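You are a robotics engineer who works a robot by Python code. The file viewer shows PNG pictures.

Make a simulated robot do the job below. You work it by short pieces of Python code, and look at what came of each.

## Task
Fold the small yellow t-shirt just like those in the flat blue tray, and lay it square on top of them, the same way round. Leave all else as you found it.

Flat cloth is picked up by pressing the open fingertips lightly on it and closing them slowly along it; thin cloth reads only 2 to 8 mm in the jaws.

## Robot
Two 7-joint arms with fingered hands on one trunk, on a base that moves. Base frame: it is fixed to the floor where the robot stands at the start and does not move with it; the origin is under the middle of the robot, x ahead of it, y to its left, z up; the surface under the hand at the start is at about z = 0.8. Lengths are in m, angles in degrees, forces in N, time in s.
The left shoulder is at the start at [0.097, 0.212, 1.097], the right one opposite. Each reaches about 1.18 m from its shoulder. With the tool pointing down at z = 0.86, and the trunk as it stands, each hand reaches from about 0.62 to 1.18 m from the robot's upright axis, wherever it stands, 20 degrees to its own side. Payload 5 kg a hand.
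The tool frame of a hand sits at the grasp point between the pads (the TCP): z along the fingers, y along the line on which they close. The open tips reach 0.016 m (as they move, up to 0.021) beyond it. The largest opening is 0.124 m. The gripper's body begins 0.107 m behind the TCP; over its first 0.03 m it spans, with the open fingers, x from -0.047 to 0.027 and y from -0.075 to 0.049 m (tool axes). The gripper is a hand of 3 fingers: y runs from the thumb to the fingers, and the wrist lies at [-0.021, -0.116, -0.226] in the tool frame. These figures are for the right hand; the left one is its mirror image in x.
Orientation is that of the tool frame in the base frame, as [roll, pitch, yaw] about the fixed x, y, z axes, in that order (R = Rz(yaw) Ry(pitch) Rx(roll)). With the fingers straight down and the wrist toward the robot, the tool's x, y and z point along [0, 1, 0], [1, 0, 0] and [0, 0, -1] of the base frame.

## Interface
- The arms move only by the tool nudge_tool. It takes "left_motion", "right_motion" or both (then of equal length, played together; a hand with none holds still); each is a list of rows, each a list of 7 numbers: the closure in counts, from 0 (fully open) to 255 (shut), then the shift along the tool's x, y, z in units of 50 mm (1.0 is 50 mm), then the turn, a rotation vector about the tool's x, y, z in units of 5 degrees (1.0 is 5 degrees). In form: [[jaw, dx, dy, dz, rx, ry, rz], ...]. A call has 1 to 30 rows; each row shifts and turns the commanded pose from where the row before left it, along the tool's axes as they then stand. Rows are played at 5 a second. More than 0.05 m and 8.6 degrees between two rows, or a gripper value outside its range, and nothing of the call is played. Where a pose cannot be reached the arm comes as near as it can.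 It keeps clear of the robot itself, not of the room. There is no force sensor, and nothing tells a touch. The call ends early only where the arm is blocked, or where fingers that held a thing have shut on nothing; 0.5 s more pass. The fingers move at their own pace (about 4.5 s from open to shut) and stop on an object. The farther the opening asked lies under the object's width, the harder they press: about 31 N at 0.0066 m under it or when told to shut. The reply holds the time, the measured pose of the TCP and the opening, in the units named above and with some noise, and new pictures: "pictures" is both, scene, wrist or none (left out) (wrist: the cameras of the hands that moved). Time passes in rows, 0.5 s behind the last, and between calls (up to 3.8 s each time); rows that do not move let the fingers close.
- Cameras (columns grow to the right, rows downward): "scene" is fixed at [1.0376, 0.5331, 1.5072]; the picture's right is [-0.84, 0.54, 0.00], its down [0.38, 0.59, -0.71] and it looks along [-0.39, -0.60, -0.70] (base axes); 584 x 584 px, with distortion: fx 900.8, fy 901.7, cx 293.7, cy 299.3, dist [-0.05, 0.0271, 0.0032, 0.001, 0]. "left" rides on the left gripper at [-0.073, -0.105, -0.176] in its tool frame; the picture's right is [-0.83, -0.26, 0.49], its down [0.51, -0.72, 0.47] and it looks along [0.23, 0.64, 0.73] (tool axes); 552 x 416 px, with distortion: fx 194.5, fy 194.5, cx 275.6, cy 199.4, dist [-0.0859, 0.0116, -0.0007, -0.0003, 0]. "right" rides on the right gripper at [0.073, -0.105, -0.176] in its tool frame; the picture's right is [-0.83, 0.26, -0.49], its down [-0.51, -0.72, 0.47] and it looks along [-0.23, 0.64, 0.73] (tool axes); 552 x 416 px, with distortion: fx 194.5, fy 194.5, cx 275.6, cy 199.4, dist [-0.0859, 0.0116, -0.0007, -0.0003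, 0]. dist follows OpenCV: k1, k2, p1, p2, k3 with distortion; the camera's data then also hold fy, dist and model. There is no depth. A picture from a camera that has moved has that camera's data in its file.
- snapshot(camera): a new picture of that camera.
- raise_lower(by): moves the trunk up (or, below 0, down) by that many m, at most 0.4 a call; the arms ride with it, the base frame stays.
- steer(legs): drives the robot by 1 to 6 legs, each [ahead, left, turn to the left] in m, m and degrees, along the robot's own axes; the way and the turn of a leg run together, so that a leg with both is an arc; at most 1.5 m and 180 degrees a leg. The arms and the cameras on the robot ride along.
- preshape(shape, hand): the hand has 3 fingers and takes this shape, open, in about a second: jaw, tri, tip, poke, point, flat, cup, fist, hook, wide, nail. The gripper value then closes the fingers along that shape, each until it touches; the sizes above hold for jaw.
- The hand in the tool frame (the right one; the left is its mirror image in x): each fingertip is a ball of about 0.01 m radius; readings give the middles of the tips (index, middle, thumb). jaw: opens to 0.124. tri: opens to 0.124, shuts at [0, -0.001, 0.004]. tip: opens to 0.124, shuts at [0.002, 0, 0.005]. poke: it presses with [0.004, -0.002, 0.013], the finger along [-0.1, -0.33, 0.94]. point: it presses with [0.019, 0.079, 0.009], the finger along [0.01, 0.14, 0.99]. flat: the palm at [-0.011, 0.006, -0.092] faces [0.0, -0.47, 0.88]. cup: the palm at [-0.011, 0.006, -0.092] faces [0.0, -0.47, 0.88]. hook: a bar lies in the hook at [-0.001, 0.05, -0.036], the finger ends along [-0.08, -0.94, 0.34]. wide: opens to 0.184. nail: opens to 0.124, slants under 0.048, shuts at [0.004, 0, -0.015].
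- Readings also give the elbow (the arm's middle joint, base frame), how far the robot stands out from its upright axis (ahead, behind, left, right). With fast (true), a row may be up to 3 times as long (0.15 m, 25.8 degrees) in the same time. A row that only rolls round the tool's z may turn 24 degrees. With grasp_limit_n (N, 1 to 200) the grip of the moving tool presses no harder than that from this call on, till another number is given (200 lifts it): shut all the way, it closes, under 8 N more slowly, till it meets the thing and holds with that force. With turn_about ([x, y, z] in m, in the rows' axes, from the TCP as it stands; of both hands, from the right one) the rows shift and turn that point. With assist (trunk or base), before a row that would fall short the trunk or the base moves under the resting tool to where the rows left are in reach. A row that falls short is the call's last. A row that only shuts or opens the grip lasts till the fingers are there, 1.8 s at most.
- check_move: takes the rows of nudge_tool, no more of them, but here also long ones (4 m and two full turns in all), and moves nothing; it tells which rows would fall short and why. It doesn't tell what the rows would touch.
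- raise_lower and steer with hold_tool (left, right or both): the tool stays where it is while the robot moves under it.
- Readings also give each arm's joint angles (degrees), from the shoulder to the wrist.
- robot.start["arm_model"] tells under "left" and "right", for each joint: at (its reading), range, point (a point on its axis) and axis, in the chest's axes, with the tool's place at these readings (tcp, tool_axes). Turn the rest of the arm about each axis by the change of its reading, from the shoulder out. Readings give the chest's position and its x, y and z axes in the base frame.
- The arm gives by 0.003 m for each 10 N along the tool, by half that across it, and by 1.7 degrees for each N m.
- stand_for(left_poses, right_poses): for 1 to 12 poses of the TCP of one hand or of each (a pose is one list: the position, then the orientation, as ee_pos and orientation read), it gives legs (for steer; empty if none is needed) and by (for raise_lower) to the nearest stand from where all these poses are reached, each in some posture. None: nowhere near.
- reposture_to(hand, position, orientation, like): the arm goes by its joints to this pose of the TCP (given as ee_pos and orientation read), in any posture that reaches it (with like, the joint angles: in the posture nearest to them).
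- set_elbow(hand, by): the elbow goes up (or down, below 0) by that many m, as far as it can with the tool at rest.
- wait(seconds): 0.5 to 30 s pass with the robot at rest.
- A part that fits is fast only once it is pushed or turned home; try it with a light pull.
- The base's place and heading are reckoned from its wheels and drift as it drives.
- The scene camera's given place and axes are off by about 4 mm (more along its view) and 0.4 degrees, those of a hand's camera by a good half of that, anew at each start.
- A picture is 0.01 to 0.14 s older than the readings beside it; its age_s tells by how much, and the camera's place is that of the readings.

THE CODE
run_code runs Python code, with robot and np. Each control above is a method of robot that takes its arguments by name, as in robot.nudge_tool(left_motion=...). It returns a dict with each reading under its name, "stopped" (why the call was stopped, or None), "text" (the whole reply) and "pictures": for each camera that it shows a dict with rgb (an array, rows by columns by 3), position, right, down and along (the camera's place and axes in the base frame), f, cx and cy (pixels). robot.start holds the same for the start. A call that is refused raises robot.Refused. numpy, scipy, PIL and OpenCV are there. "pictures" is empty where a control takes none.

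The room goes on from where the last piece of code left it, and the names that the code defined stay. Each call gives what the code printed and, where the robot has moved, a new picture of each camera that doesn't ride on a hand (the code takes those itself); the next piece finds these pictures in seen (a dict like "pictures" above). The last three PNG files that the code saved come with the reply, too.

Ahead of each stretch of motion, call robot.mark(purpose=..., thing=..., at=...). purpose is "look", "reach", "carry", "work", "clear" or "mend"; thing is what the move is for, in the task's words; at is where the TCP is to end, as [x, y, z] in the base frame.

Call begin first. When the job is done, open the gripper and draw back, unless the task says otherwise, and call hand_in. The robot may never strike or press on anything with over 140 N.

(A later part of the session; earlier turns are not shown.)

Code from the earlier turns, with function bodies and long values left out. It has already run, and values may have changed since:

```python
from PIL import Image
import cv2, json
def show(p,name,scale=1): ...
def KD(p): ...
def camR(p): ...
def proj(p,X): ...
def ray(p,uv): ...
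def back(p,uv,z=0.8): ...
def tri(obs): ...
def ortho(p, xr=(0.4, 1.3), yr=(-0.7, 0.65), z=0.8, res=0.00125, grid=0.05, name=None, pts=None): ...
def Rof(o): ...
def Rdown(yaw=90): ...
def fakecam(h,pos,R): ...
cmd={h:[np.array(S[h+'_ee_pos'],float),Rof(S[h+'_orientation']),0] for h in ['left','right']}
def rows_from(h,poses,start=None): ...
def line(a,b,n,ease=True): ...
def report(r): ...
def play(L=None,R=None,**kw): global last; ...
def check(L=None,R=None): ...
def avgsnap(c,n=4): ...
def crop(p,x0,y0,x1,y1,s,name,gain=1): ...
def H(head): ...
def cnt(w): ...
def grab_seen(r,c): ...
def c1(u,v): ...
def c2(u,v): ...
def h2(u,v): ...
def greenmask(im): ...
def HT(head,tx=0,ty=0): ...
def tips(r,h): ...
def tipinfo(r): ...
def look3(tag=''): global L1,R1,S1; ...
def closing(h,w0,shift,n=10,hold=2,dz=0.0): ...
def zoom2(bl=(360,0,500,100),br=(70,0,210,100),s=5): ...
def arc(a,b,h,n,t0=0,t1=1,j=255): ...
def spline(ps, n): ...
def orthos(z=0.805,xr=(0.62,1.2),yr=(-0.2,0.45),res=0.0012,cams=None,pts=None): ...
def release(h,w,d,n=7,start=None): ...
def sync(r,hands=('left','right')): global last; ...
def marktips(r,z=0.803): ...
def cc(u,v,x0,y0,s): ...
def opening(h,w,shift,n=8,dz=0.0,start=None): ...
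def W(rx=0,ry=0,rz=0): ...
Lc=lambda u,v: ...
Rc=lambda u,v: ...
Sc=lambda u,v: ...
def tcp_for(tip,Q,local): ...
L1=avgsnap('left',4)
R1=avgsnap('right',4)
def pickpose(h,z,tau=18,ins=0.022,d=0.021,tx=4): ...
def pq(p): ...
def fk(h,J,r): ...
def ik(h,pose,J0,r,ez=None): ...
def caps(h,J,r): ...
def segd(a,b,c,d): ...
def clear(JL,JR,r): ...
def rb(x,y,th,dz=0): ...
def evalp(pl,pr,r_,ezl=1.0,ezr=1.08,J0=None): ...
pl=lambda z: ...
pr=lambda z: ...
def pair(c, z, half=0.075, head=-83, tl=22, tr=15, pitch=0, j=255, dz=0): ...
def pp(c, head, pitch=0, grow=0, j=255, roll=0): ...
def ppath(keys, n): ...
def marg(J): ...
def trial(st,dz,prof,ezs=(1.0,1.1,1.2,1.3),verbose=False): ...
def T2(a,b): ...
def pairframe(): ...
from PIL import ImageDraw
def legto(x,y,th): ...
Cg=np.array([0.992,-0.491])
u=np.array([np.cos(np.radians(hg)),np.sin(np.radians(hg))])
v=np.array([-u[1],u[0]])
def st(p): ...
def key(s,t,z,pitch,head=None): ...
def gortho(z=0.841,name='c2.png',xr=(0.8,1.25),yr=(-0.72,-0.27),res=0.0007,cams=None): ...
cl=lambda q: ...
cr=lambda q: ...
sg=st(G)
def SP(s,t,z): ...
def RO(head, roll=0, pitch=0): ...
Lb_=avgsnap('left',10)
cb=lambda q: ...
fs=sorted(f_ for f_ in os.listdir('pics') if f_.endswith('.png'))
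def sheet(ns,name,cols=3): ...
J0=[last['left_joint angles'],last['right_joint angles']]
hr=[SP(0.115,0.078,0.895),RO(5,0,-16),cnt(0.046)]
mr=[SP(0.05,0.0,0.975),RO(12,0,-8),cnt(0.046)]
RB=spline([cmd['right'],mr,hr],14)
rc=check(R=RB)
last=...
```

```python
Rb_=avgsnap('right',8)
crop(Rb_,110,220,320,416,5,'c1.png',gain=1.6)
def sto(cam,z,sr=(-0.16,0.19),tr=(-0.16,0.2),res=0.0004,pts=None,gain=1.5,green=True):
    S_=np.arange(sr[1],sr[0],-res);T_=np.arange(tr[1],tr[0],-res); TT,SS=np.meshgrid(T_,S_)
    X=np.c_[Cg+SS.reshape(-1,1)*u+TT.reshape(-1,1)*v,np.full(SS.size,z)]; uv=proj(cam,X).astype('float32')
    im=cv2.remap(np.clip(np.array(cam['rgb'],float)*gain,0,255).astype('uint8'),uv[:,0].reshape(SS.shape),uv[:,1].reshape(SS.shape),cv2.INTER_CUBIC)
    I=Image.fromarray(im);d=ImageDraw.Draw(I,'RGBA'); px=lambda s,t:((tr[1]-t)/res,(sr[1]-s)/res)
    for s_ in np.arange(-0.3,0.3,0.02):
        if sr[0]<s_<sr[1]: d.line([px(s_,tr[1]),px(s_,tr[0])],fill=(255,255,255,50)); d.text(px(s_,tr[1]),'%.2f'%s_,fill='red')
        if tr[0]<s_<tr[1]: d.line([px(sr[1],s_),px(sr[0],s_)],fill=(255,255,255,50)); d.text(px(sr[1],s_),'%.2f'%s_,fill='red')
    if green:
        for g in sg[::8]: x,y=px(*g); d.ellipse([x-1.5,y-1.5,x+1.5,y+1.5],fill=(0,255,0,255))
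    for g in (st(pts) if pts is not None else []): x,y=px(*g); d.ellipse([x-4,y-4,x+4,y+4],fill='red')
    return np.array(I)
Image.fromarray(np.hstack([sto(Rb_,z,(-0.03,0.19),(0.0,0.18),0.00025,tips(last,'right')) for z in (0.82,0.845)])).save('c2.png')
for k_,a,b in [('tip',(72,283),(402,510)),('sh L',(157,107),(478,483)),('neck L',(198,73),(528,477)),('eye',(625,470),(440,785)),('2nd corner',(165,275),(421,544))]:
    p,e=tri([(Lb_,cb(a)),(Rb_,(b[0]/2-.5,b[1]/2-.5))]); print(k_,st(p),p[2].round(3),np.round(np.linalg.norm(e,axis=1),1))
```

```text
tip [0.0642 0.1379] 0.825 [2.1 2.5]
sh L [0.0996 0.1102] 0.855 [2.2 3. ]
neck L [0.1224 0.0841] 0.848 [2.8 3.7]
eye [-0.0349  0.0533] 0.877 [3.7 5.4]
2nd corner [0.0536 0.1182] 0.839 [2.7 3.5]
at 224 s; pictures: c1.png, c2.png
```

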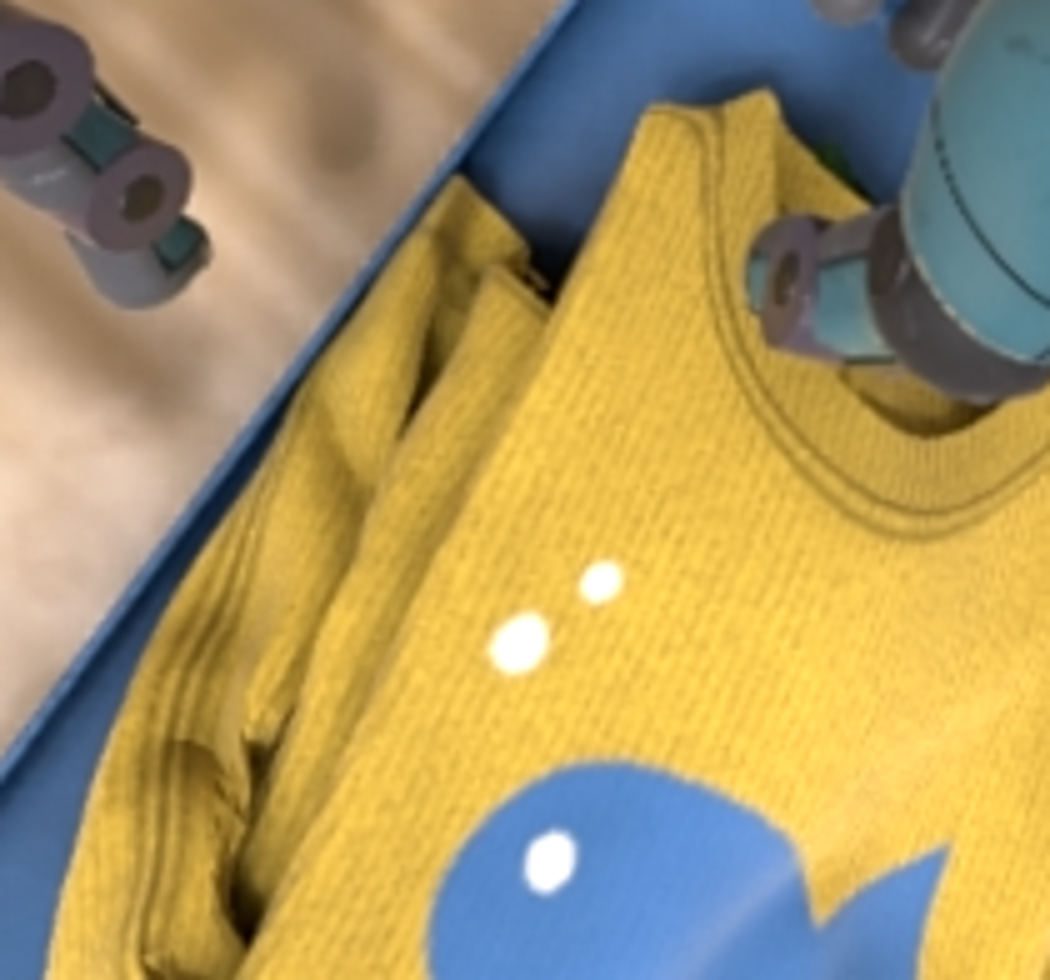

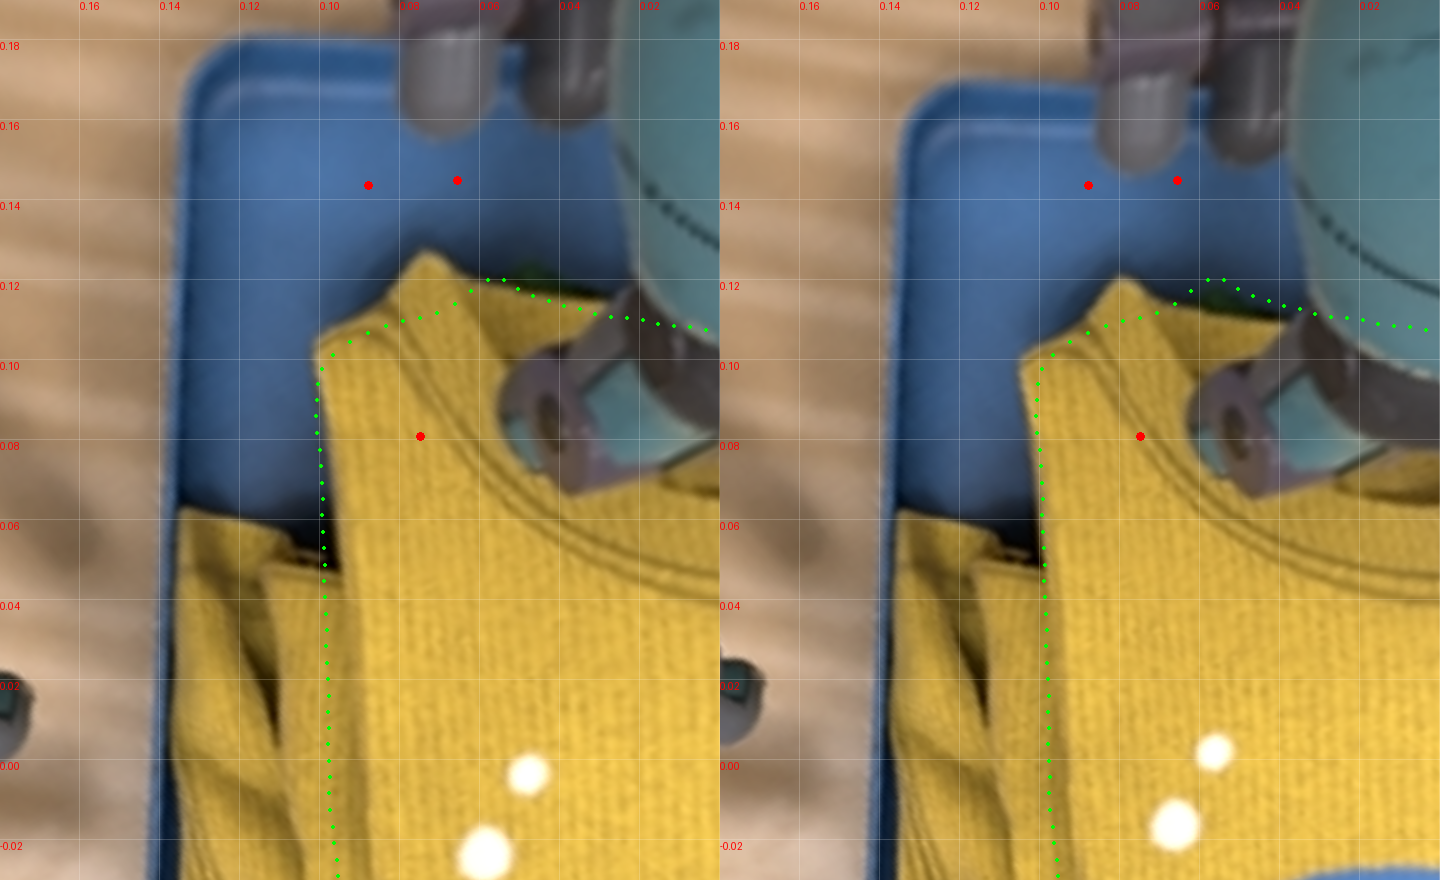

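```python
def bythumb(th,R_,w):
    return [np.array(th)-R_.apply([0.0004,-(w/2+0.0105),0.003]),R_,cnt(w)]
TH=SP(0.078,0.081,0.856)
dr=bythumb(TH,RO(5,0,-16),0.046); dr[2]=cmd['right'][2]
robot.mark(purpose='mend',thing='small yellow t-shirt',at=[float(x) for x in dr[0]])
r=play(R=line(cmd['right'],dr,7))
look3(); tipinfo(r); print(st(tips(r,'right')))
crop(L1,270,120,400,260,7,'c1.png',gain=1.5)
```

```text
left [0.9531, -0.31, 0.878] [-180.0, 45.0, 100.5] w 0.0389 err mm [-0.3  0.   0. ] J [90.7, 52.4, -51.0, 99.0, 74.1, -47.0, 55.2] elb [0.4141, 0.027, 0.938]
right [1.0854, -0.3898, 0.8523] [-163.9, -1.2, 105.4] w 0.0468 err mm [-0.5 -1.1  2.6] J [128.2, 5.5, -96.6, 46.5, -94.6, 69.2, -144.6] elb [0.726, -0.734, 1.117]
t 226.2 stopped None chest [0.205, -0.5798, 1.1105] base [0.127, -0.5888, 7.6]
   left tool [[-0.0018, 0.0282, 0.0043], [0.0128, -0.0043, -0.0569], [0.0008, -0.031, 0.004]] z [0.8762 0.9092 0.8746]
   right tool [[0.0076, 0.0332, 0.0054], [-0.0147, 0.0319, 0.004], [0.0004, -0.0339, 0.0029]] z [0.8381 0.8393 0.8589]
[[0.1399 0.093 ]
 [0.1409 0.0706]
 [0.077  0.0799]]
at 226 s; pictures: scene, l.png, r.png, c1.png
```

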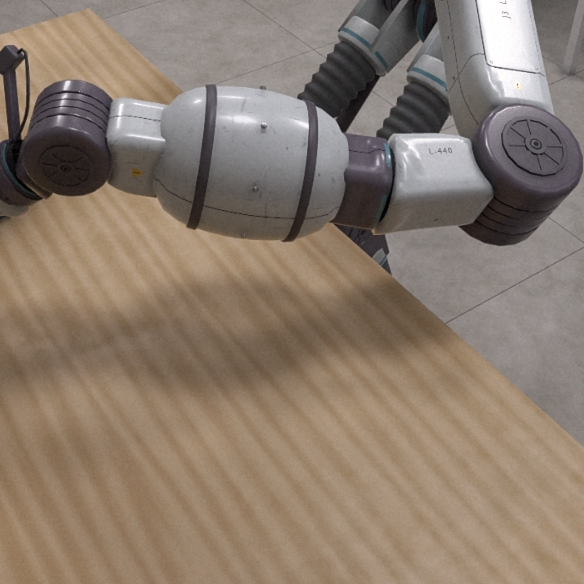

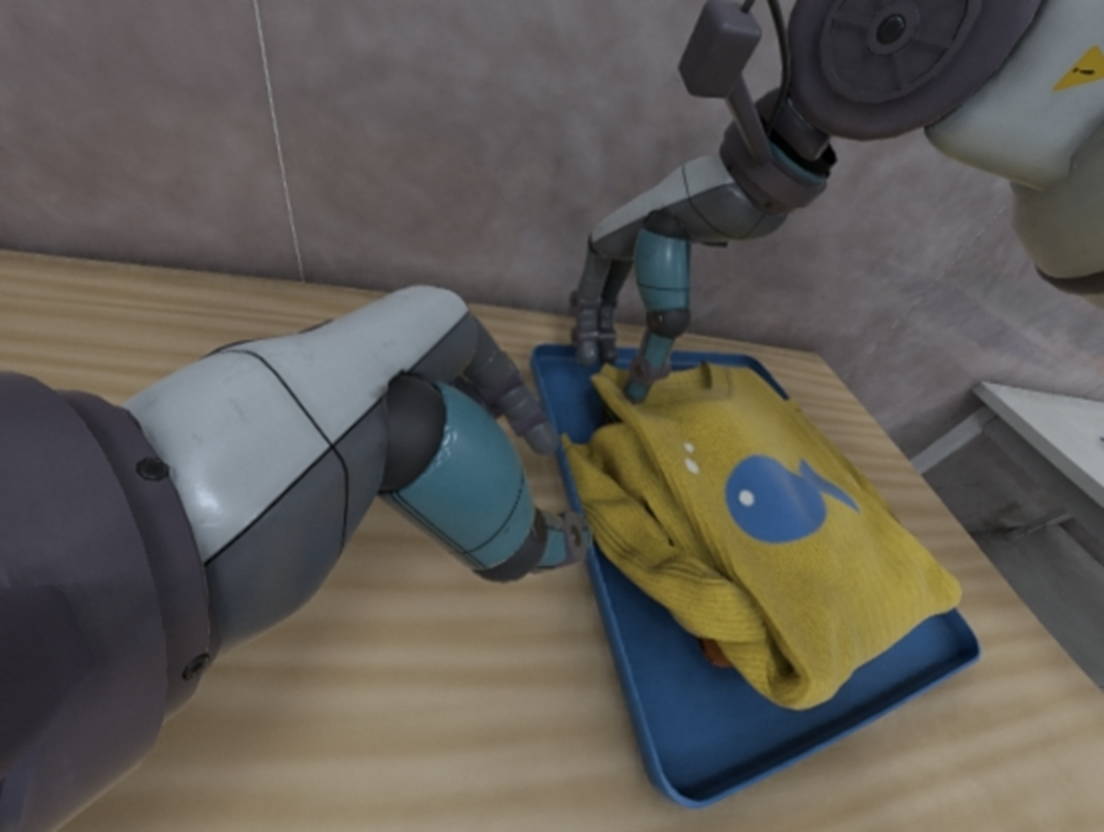

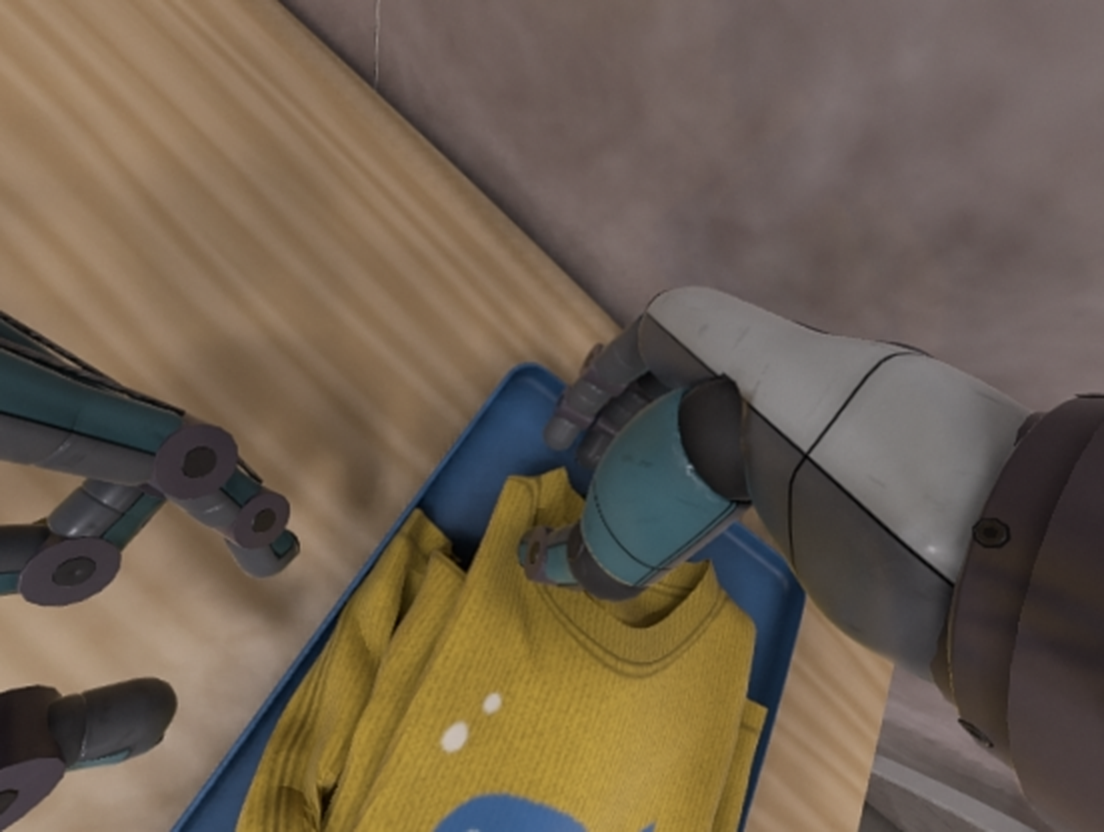

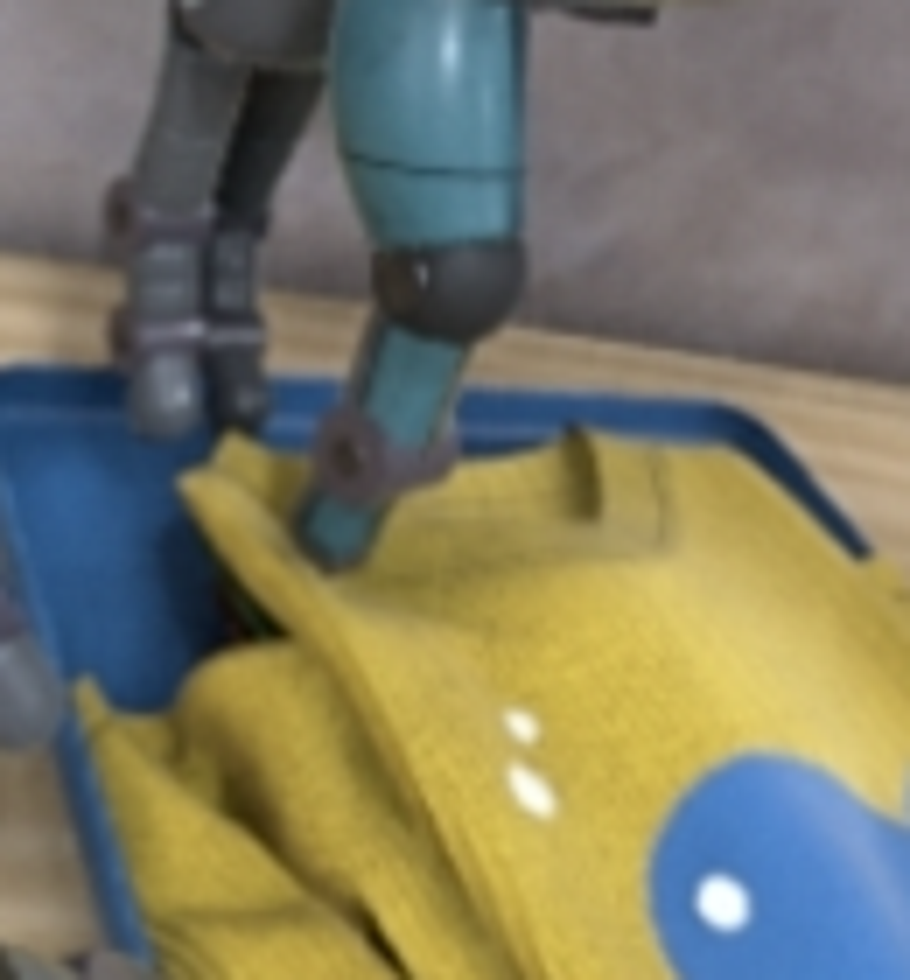

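```python
RB=[]
for i in range(1,12):
    t_=i/11; pt=np.interp(i,[0,3,5,7,9,11],[16,16,13,9.5,6.5,5])
    RB.append(bythumb(SP(0.078+0.008*t_,0.081,0.857),RO(5,0,-pt),0.046*(1-t_)))
RB[-1][2]=255; RB+= [RB[-1]]*2
r=play(R=RB)
look3(); tipinfo(r); print(st(tips(r,'right')))
crop(L1,270,120,400,260,7,'c1.png',gain=1.5)
```

```text
left [0.9533, -0.3099, 0.8777] [-180.0, 45.0, 100.5] w 0.0389 err mm [-0.1  0.1 -0.3] J [90.9, 52.4, -50.9, 99.1, 74.2, -47.2, 55.3] elb [0.415, 0.0269, 0.9361]
right [1.0726, -0.3944, 0.8606] [-174.9, -0.2, 105.6] w 0.0084 err mm [ 0.4 -1.2  1.5] J [131.7, 13.0, -101.3, 65.1, -104.5, 61.2, -129.4] elb [0.7283, -0.7982, 1.139]
t 228.9 stopped None chest [0.2061, -0.5797, 1.1078] base [0.127, -0.5888, 7.6]
   left tool [[-0.0018, 0.0282, 0.0043], [0.0128, -0.0043, -0.0569], [0.0008, -0.031, 0.004]] z [0.8759 0.9089 0.8743]
   right tool [[0.0094, 0.0122, 0.0038], [-0.016, 0.0131, 0.003], [0.0017, -0.0072, 0.0014]] z [0.8558 0.8564 0.8599]
[[0.1078 0.0907]
 [0.111  0.0655]
 [0.0894 0.0813]]
at 230 s; pictures: scene, l.png, r.png, c1.png
```

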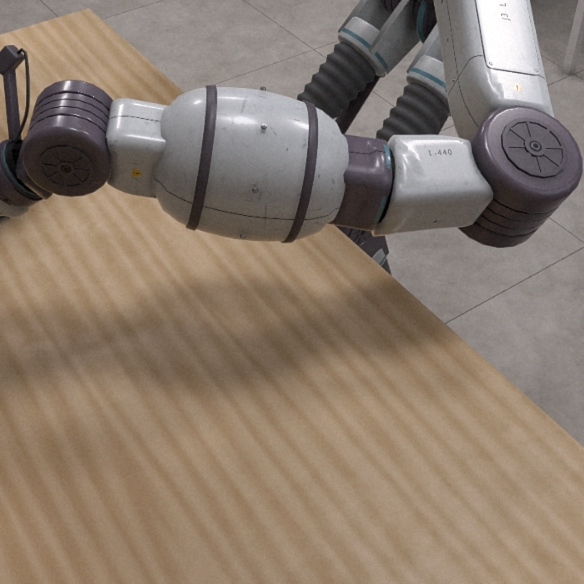

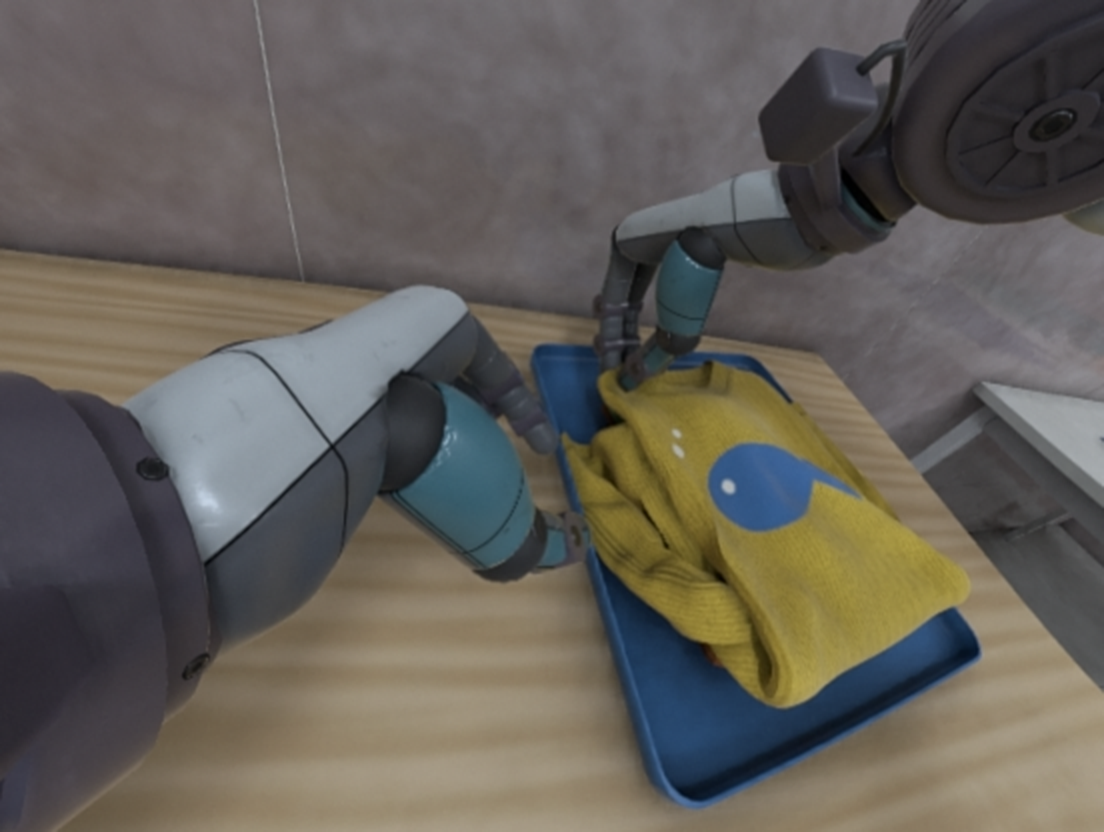

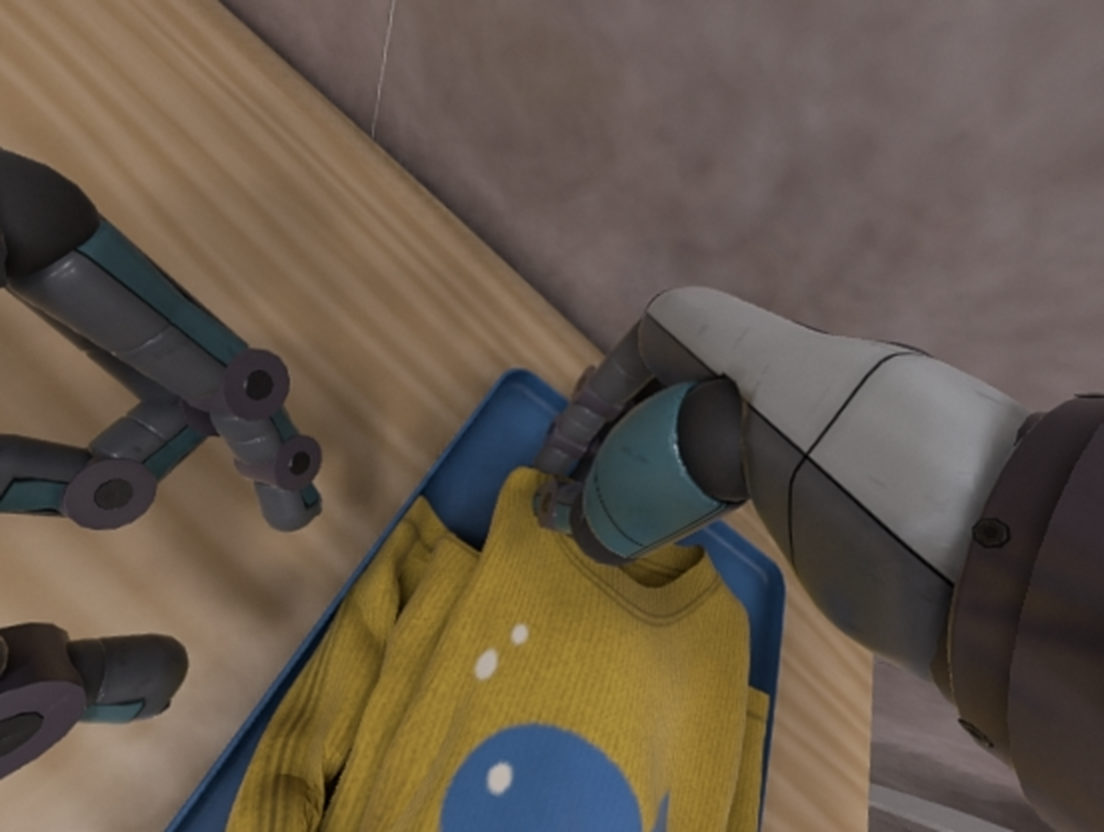

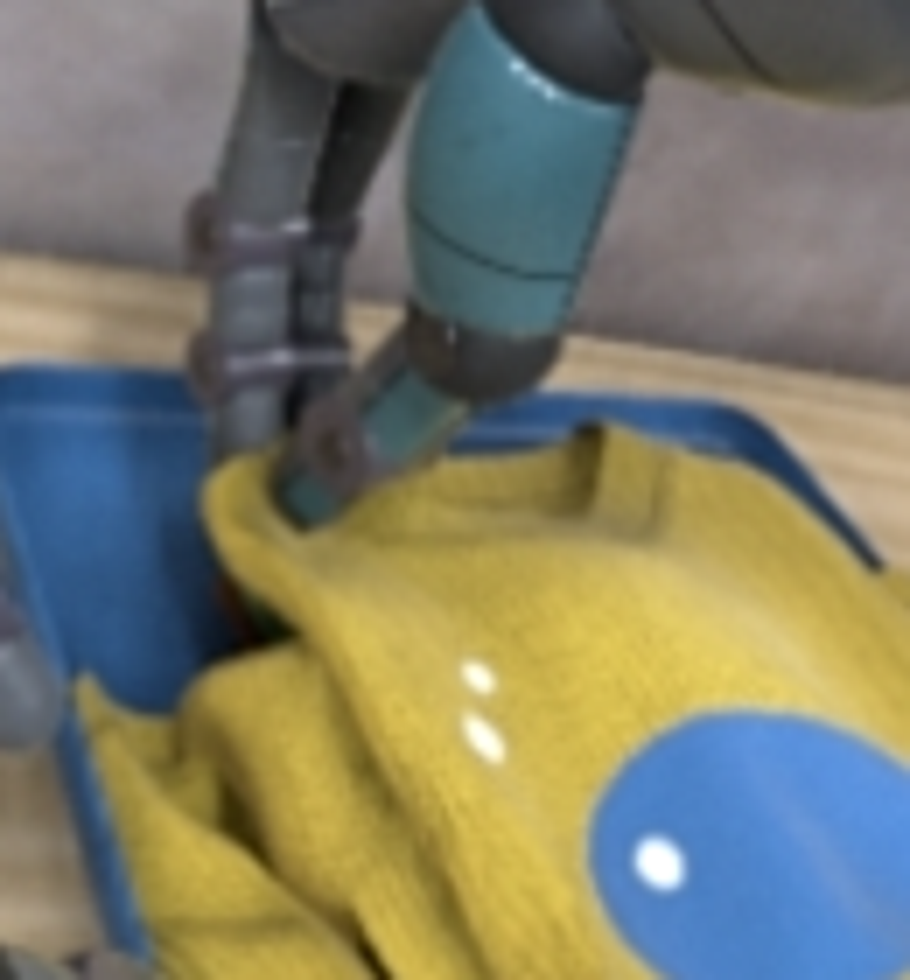

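```python
Fh=np.array([0.0325,-0.019]); nh=np.array([0.552,0.834]); P0=cmd['right'][0].copy(); print(st(P0),P0)
def page(a,rad=0.113):
    q=Fh+nh*rad*np.cos(np.radians(a)); return [SP(q[0],q[1],0.86+rad*np.sin(np.radians(a))),RO(5-5*a/90,-22*a/90,-5+5*a/90),255]
RB=spline([cmd['right'],page(15,0.117),page(30,0.114),page(45,0.112)],9)
robot.mark(purpose='mend',thing='small yellow t-shirt',at=[float(x) for x in page(85)[0]])
r=play(R=RB)
look3()
crop(L1,260,100,500,370,4,'c1.png',gain=1.5)
```

```text
[0.0967 0.0815] [ 1.0722 -0.3932  0.8591]
left [0.9532, -0.31, 0.8773] [-180.0, 45.0, 100.5] w 0.0389 err mm [-0.2  0.  -0.7] J [90.6, 52.3, -51.0, 99.0, 74.1, -47.0, 55.2] elb [0.4141, 0.026, 0.9372]
right [1.0582, -0.432, 0.9401] [-178.1, -11.0, 103.3] w 0.0059 err mm [-0.2 -1.2  0.9] J [134.5, 23.3, -96.9, 76.1, -102.6, 58.4, -123.6] elb [0.7152, -0.883, 1.165]
t 232.1 stopped None chest [0.2056, -0.5797, 1.1104] base [0.1269, -0.5889, 7.6]
at 234 s; pictures: scene, l.png, r.png, c1.png
```

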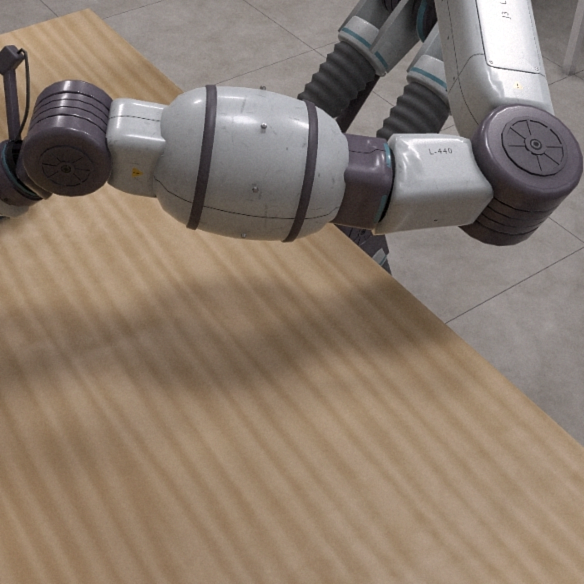

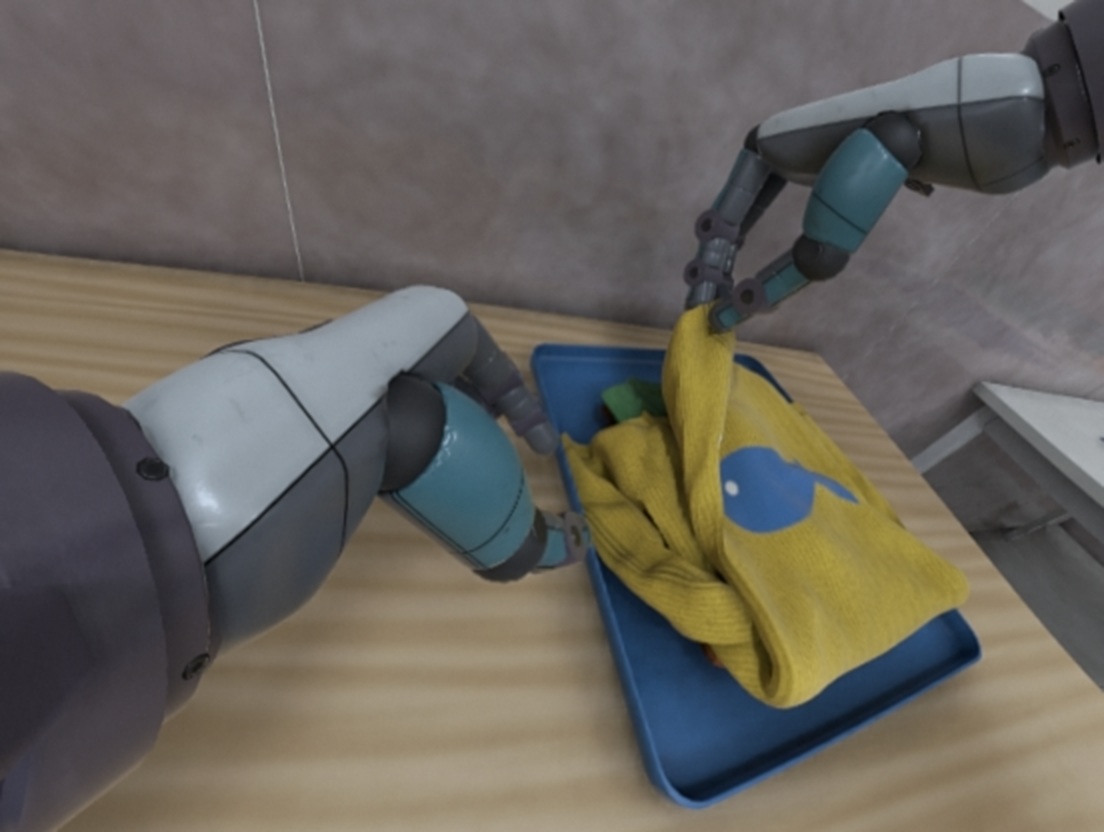

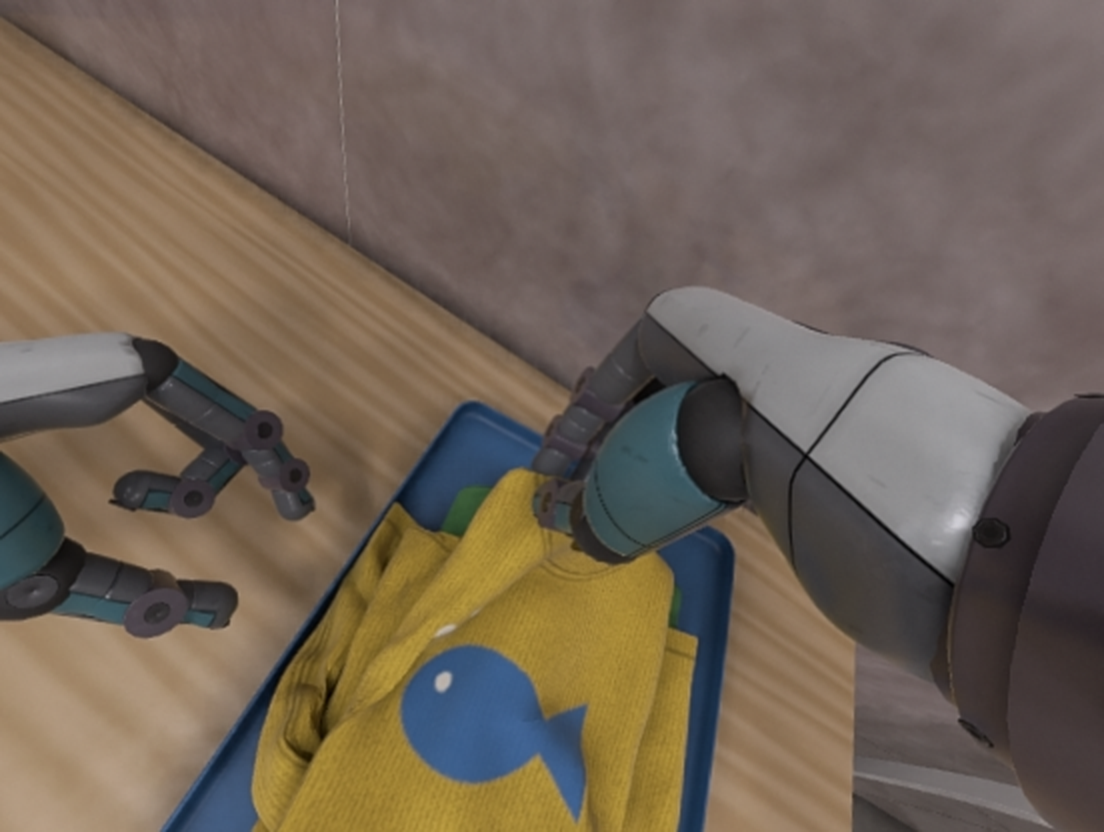

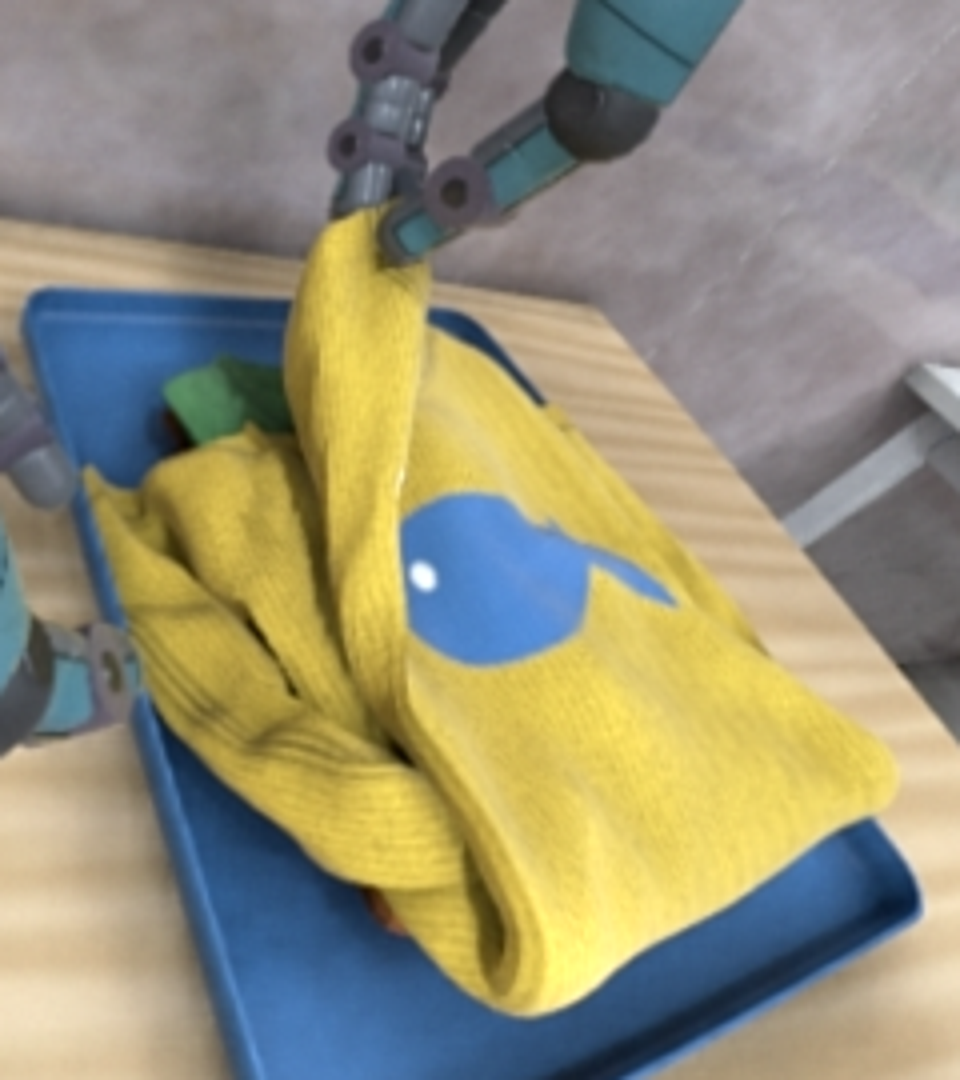

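```python
RB=spline([cmd['right'],page(70,0.116),page(98,0.12)],10)
hl=[SP(0.058,0.126,0.868),RO(0,18),cmd['left'][2]]
LB=spline([cmd['left'],[SP(0.035,0.155,0.882),RO(0,30),cmd['left'][2]],hl],10)
rc=check(L=LB,R=RB); print(evalp(hl,RB[-1],last,0.95,1.18)[2])
if rc['text'].startswith('every row'):
    robot.mark(purpose='mend',thing='small yellow t-shirt',at=[float(x) for x in hl[0]])
    r=play(L=LB,R=RB)
    look3(); print(st(tips(r,'left')),tips(r,'left')[:,2])
    Image.fromarray(np.hstack([sto(cm,0.83,(-0.14,0.14),(-0.02,0.18),0.0003,tips(last,'left')[[0,2]]) for cm in (L1,R1)])).save('c2.png')
```

```text
every row is in reach
left fingertips at the last pose, as now bent (base frame): [[1.055, -0.353, 0.863], [1.016, -0.327, 0.918], [0.996, -0.363, 0.864]]
right fingertips at the last pose, as now bent (base frame): [[1.029, -0.509, 0.979], [1.034, -0.531, 0.97], [1.012, -0.52, 0.978]]
JL [101.  36. -55.  89.  52. -71.  53.] JR [ 138.   39.  -99.   91.  -99.   49. -115.] elL [ 0.54 -0.06  0.95] elR [ 0.67 -1.01  1.18] err 0.000 0.000 [(0.134, 'cam', 'fing'), (0.141, 'hand', 'fing')]
left [1.0257, -0.3563, 0.8676] [-180.0, 17.9, 100.6] w 0.0389 err mm [-0.4  0.2 -0.4] J [105.1, 37.6, -61.8, 89.1, 55.2, -68.0, 55.6] elb [0.534, -0.0529, 0.9751]
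right [1.0209, -0.5198, 0.9799] [179.9, -23.7, 100.1] w 0.0059 err mm [ 0.  -0.7  1.1] J [134.2, 39.4, -93.0, 91.3, -101.6, 52.7, -116.7] elb [0.671, -1.0101, 1.156]
t 237.2 stopped None chest [0.2056, -0.5799, 1.1104] base [0.127, -0.5889, 7.6]
[[0.0859 0.1233]
 [0.0533 0.156 ]
 [0.0267 0.1258]] [0.8641 0.9178 0.8635]
at 237 s; pictures: scene, l.png, r.png, c2.png
```

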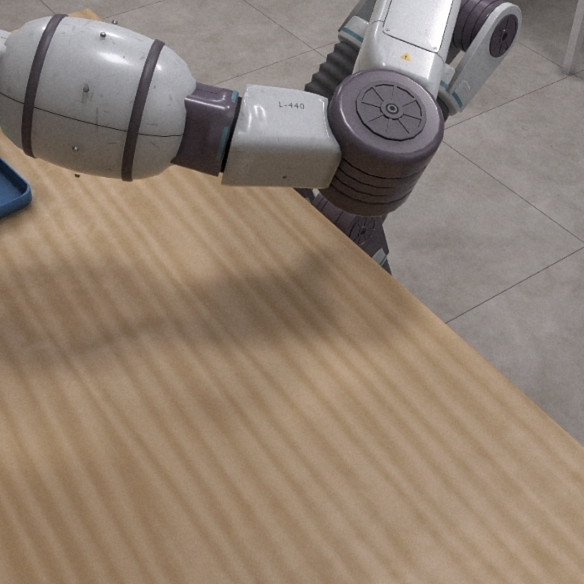

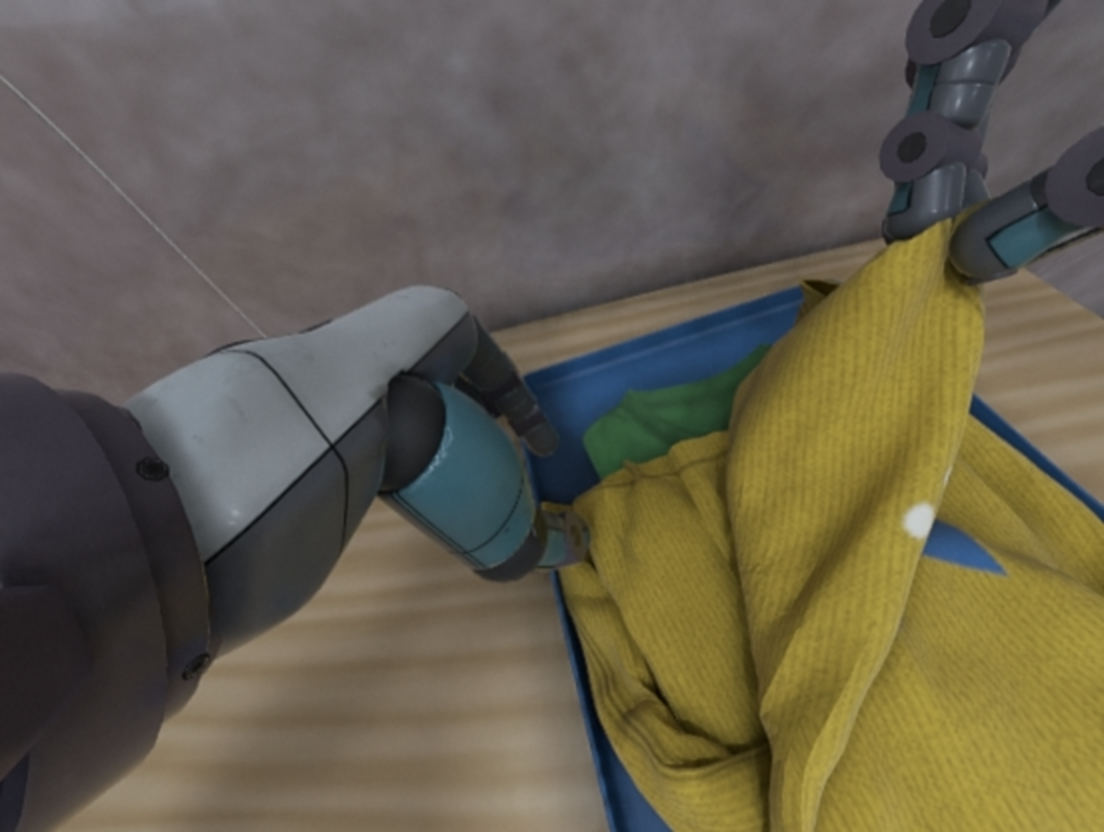

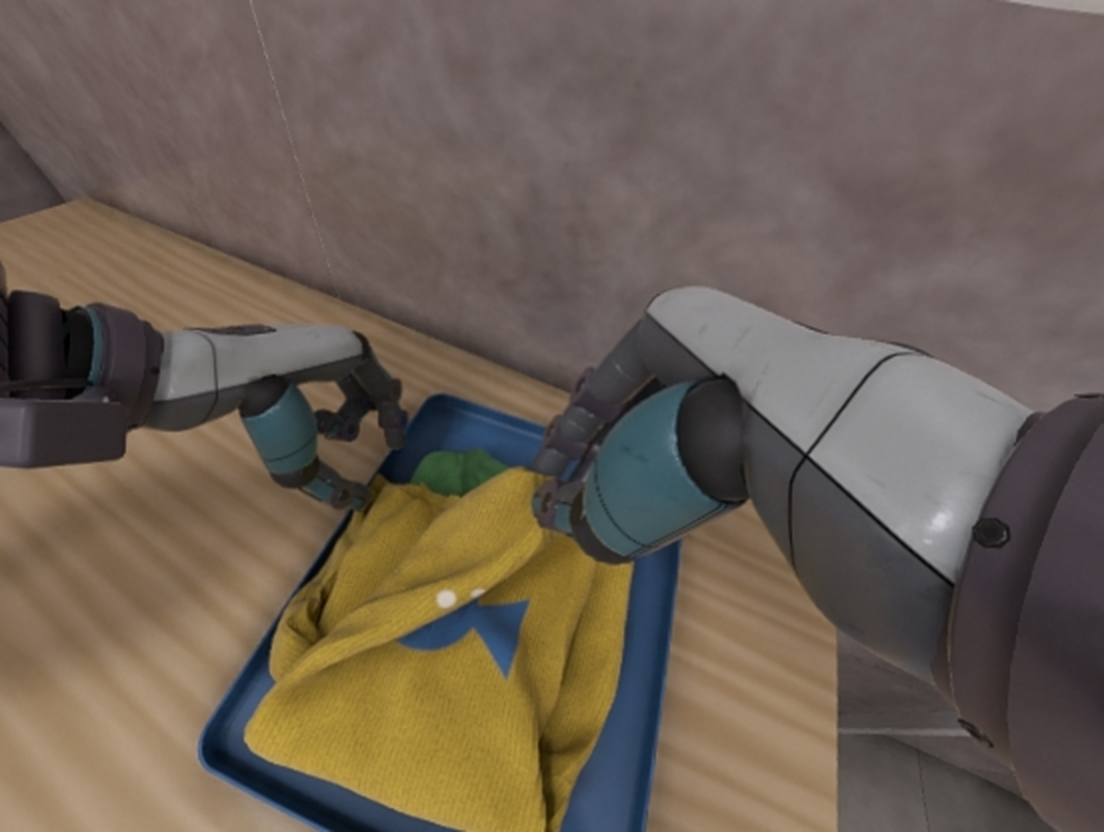

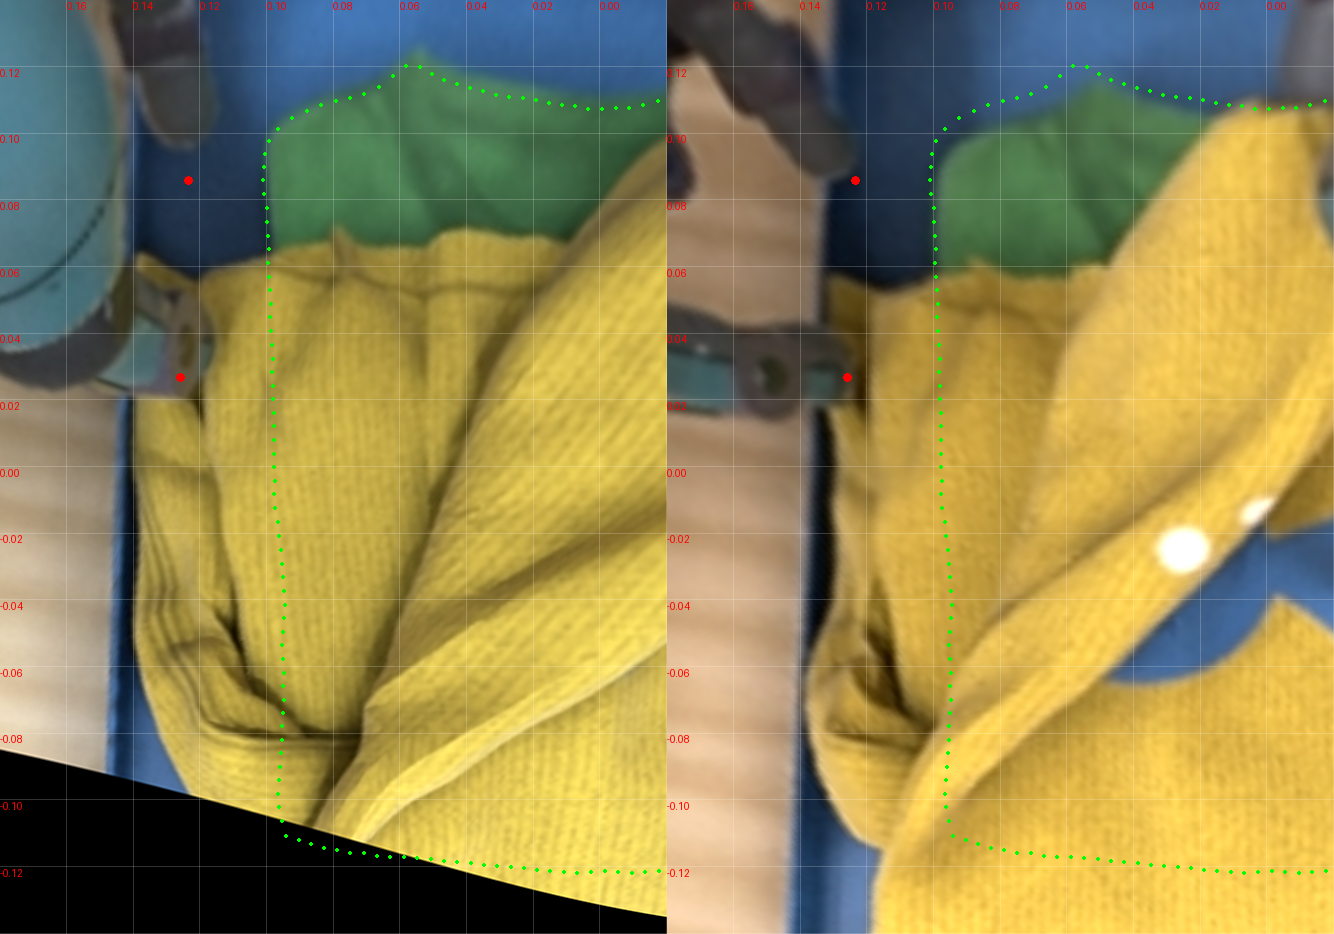

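```python
def bythumbL(th,R_,w):
    return [np.array(th)-R_.apply([0.0008,-(w/2+0.0115),0.004]),R_,cnt(w)]
dl=bythumbL(SP(0.033,0.1245,0.8205),RO(0,8,-6),0.039); dl[2]=cmd['left'][2]
robot.mark(purpose='mend',thing='small yellow t-shirt',at=[float(x) for x in dl[0]])
r=play(L=line(cmd['left'],dl,8))
look3(); print(st(tips(r,'left')),tips(r,'left')[:,2])
crop(R1,130,180,260,330,7,'c1.png',gain=1.6)
```

```text
left [1.0326, -0.3573, 0.8231] [-174.4, 8.1, 100.7] w 0.0389 err mm [-0.   0.3  1.8] J [107.9, 32.9, -67.1, 82.2, 54.8, -73.9, 51.2] elb [0.564, -0.0851, 0.983]
right [1.0206, -0.5193, 0.9805] [179.5, -24.0, 100.2] w 0.0059 err mm [-0.3 -0.2  1.7] J [134.1, 39.6, -92.9, 91.6, -101.9, 52.4, -116.5] elb [0.67, -1.011, 1.154]
t 239.3 stopped None chest [0.2052, -0.5796, 1.1092] base [0.1269, -0.5888, 7.6]
[[0.0919 0.1214]
 [0.0655 0.1448]
 [0.033  0.1246]] [0.8164 0.8778 0.822 ]
at 241 s; pictures: scene, l.png, r.png, c1.png
```

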